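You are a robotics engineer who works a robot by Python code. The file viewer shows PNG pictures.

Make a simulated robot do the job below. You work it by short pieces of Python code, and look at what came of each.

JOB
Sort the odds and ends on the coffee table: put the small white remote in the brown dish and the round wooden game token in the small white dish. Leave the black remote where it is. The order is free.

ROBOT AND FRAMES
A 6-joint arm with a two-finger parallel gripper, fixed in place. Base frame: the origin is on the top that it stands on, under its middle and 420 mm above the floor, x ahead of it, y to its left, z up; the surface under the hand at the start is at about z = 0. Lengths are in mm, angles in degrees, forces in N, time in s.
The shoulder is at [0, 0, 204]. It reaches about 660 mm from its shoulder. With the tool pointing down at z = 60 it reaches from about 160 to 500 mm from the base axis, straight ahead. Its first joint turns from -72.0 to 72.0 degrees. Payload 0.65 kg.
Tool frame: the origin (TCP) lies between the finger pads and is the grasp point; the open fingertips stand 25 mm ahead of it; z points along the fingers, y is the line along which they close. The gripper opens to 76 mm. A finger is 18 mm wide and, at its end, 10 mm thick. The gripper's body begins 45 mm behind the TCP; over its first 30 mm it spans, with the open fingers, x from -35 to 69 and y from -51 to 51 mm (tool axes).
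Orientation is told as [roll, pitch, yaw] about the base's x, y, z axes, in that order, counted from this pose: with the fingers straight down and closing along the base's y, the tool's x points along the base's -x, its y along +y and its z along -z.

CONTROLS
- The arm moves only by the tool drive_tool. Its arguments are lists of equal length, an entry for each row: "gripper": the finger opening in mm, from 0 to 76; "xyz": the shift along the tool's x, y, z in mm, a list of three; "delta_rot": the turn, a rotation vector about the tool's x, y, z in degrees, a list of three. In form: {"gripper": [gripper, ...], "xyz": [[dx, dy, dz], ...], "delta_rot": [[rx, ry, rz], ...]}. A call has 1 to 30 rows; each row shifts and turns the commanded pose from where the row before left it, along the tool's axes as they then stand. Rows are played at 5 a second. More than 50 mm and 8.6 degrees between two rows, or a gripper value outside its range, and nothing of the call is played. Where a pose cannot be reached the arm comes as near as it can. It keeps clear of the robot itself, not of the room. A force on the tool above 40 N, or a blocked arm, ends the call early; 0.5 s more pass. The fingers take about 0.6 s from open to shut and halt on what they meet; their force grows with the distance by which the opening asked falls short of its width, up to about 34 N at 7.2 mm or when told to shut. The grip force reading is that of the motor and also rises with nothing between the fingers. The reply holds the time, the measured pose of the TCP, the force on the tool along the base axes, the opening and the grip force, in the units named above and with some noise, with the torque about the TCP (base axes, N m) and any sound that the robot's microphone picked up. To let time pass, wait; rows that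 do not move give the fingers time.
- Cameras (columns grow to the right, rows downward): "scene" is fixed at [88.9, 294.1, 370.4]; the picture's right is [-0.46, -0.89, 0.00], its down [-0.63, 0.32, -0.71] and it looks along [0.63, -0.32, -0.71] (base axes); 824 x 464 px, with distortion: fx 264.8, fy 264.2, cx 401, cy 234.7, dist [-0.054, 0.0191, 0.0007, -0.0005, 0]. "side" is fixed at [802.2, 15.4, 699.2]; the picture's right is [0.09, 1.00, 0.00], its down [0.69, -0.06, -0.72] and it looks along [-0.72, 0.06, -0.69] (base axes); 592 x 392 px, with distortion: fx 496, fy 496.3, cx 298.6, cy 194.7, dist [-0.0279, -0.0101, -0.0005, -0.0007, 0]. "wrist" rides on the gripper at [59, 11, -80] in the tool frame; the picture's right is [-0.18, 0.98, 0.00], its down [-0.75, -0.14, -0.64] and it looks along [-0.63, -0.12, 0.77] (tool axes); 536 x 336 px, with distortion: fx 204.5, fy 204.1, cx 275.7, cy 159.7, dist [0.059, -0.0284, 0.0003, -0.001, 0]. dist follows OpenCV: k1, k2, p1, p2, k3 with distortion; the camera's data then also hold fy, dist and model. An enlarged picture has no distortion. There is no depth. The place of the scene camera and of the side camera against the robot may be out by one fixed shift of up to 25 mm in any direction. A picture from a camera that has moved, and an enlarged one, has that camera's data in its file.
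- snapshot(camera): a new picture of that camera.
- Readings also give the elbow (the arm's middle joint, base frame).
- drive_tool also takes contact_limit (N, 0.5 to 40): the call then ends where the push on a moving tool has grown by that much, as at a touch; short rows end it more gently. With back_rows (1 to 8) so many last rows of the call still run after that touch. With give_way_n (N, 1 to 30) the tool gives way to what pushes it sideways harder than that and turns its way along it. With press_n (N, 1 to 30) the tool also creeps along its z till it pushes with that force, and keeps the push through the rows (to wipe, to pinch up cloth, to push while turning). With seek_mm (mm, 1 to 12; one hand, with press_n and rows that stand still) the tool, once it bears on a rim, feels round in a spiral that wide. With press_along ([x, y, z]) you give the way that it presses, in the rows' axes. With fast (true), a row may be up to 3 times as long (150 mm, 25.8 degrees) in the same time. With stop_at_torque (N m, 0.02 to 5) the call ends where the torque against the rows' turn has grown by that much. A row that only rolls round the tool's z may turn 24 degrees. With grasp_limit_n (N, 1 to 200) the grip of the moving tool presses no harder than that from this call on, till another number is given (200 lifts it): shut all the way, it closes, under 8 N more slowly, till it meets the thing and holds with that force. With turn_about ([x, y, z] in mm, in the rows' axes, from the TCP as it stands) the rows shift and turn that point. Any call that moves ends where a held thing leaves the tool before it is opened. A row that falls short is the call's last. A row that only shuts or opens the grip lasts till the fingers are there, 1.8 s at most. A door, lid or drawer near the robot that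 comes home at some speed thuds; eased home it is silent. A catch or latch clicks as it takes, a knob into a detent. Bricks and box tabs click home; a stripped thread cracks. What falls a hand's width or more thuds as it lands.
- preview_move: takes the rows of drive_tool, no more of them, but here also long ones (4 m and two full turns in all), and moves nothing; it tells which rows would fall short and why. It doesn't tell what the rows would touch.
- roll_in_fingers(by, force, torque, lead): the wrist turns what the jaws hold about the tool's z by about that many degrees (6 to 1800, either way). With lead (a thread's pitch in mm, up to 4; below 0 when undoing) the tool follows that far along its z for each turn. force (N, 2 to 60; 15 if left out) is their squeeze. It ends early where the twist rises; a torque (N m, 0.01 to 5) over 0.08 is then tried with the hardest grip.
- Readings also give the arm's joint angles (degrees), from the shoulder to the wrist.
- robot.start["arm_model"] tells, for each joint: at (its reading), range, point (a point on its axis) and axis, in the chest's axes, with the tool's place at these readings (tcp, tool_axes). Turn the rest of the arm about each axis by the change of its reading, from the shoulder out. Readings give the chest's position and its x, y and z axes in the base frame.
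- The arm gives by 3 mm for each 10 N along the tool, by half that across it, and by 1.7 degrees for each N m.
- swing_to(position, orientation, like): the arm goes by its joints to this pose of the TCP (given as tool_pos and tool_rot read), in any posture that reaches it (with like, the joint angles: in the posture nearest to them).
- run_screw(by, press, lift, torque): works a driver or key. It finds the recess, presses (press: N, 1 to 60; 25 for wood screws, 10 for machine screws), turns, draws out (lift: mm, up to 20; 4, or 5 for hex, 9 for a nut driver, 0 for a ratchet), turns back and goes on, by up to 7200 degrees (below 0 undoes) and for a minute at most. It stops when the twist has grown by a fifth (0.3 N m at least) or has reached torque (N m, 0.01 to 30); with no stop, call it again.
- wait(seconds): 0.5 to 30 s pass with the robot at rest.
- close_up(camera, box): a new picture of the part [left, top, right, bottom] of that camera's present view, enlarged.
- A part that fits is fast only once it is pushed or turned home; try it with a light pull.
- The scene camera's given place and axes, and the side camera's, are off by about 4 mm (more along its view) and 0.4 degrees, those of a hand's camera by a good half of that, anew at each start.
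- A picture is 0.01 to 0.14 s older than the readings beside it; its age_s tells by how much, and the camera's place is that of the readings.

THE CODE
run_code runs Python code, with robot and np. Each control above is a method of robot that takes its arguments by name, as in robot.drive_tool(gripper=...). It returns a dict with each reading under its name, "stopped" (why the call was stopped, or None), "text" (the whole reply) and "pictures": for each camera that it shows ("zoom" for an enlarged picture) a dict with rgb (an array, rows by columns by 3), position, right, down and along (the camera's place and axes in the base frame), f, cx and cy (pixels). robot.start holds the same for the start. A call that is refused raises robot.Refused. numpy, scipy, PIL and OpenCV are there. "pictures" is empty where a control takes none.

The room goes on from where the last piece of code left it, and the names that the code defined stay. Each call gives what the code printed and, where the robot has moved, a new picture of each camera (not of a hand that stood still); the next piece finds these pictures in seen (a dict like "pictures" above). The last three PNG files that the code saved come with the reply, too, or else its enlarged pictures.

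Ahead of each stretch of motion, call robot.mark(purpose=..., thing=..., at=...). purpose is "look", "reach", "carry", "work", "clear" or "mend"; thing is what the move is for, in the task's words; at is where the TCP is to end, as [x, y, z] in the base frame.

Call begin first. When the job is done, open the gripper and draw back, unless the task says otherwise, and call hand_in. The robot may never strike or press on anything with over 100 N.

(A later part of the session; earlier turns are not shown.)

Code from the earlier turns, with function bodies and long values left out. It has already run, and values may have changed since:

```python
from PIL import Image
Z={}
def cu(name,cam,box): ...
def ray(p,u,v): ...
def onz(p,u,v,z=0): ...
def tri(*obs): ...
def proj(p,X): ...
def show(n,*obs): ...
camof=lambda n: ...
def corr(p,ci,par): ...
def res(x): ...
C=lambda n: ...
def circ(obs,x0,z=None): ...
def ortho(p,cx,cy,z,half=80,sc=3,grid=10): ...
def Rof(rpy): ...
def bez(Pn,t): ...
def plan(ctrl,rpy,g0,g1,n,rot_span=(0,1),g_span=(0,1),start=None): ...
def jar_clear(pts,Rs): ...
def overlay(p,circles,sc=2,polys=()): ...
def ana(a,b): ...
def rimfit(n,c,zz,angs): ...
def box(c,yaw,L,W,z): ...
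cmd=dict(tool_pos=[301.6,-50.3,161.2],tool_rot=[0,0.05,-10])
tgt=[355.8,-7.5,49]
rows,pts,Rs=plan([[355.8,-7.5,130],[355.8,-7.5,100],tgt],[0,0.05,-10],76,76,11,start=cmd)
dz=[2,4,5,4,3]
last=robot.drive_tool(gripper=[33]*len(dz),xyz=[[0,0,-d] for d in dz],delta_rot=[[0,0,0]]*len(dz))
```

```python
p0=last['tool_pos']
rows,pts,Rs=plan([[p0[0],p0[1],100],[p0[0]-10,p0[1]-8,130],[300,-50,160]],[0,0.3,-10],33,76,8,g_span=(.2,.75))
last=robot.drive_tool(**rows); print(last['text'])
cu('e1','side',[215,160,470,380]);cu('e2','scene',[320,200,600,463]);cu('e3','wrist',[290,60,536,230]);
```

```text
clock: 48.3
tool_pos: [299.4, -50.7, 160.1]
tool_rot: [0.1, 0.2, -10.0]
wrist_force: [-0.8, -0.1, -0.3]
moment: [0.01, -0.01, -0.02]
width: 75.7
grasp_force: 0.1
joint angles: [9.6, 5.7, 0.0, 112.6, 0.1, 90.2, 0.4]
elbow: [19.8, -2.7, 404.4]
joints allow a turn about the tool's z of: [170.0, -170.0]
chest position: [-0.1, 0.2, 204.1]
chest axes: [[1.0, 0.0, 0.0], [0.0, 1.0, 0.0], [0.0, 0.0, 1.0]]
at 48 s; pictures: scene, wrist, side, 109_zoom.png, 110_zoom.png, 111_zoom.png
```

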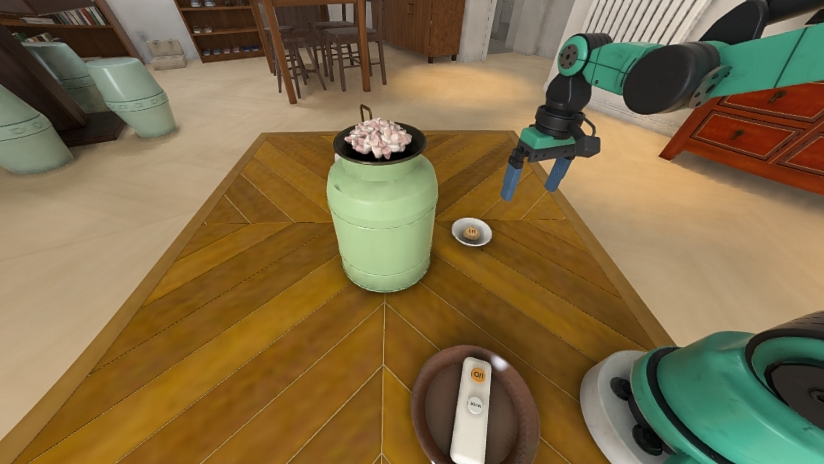

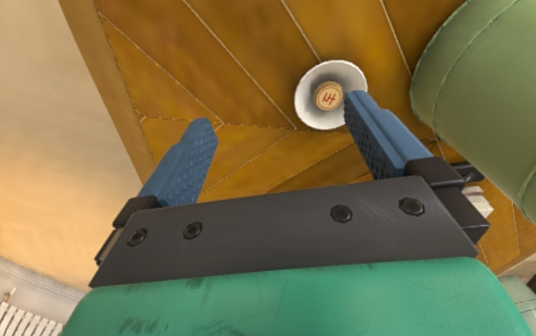

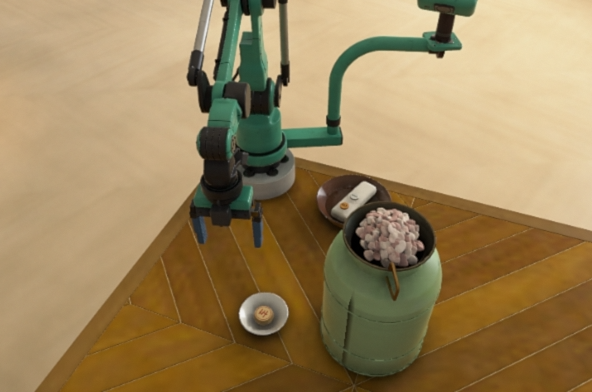

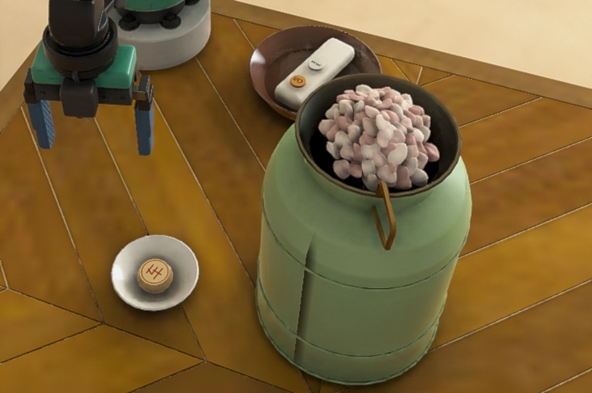

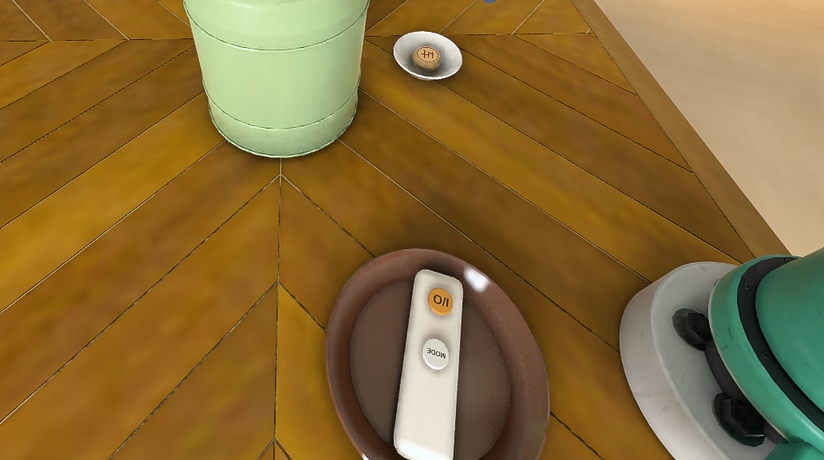

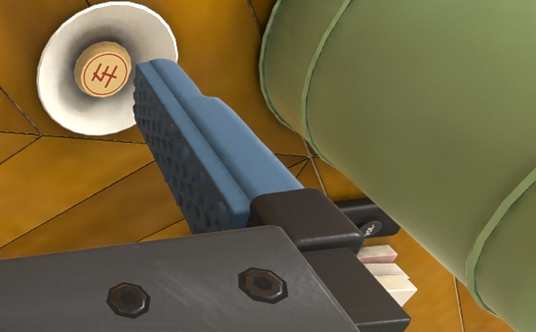

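Request:
hand_in()

```text
Handed in.
```

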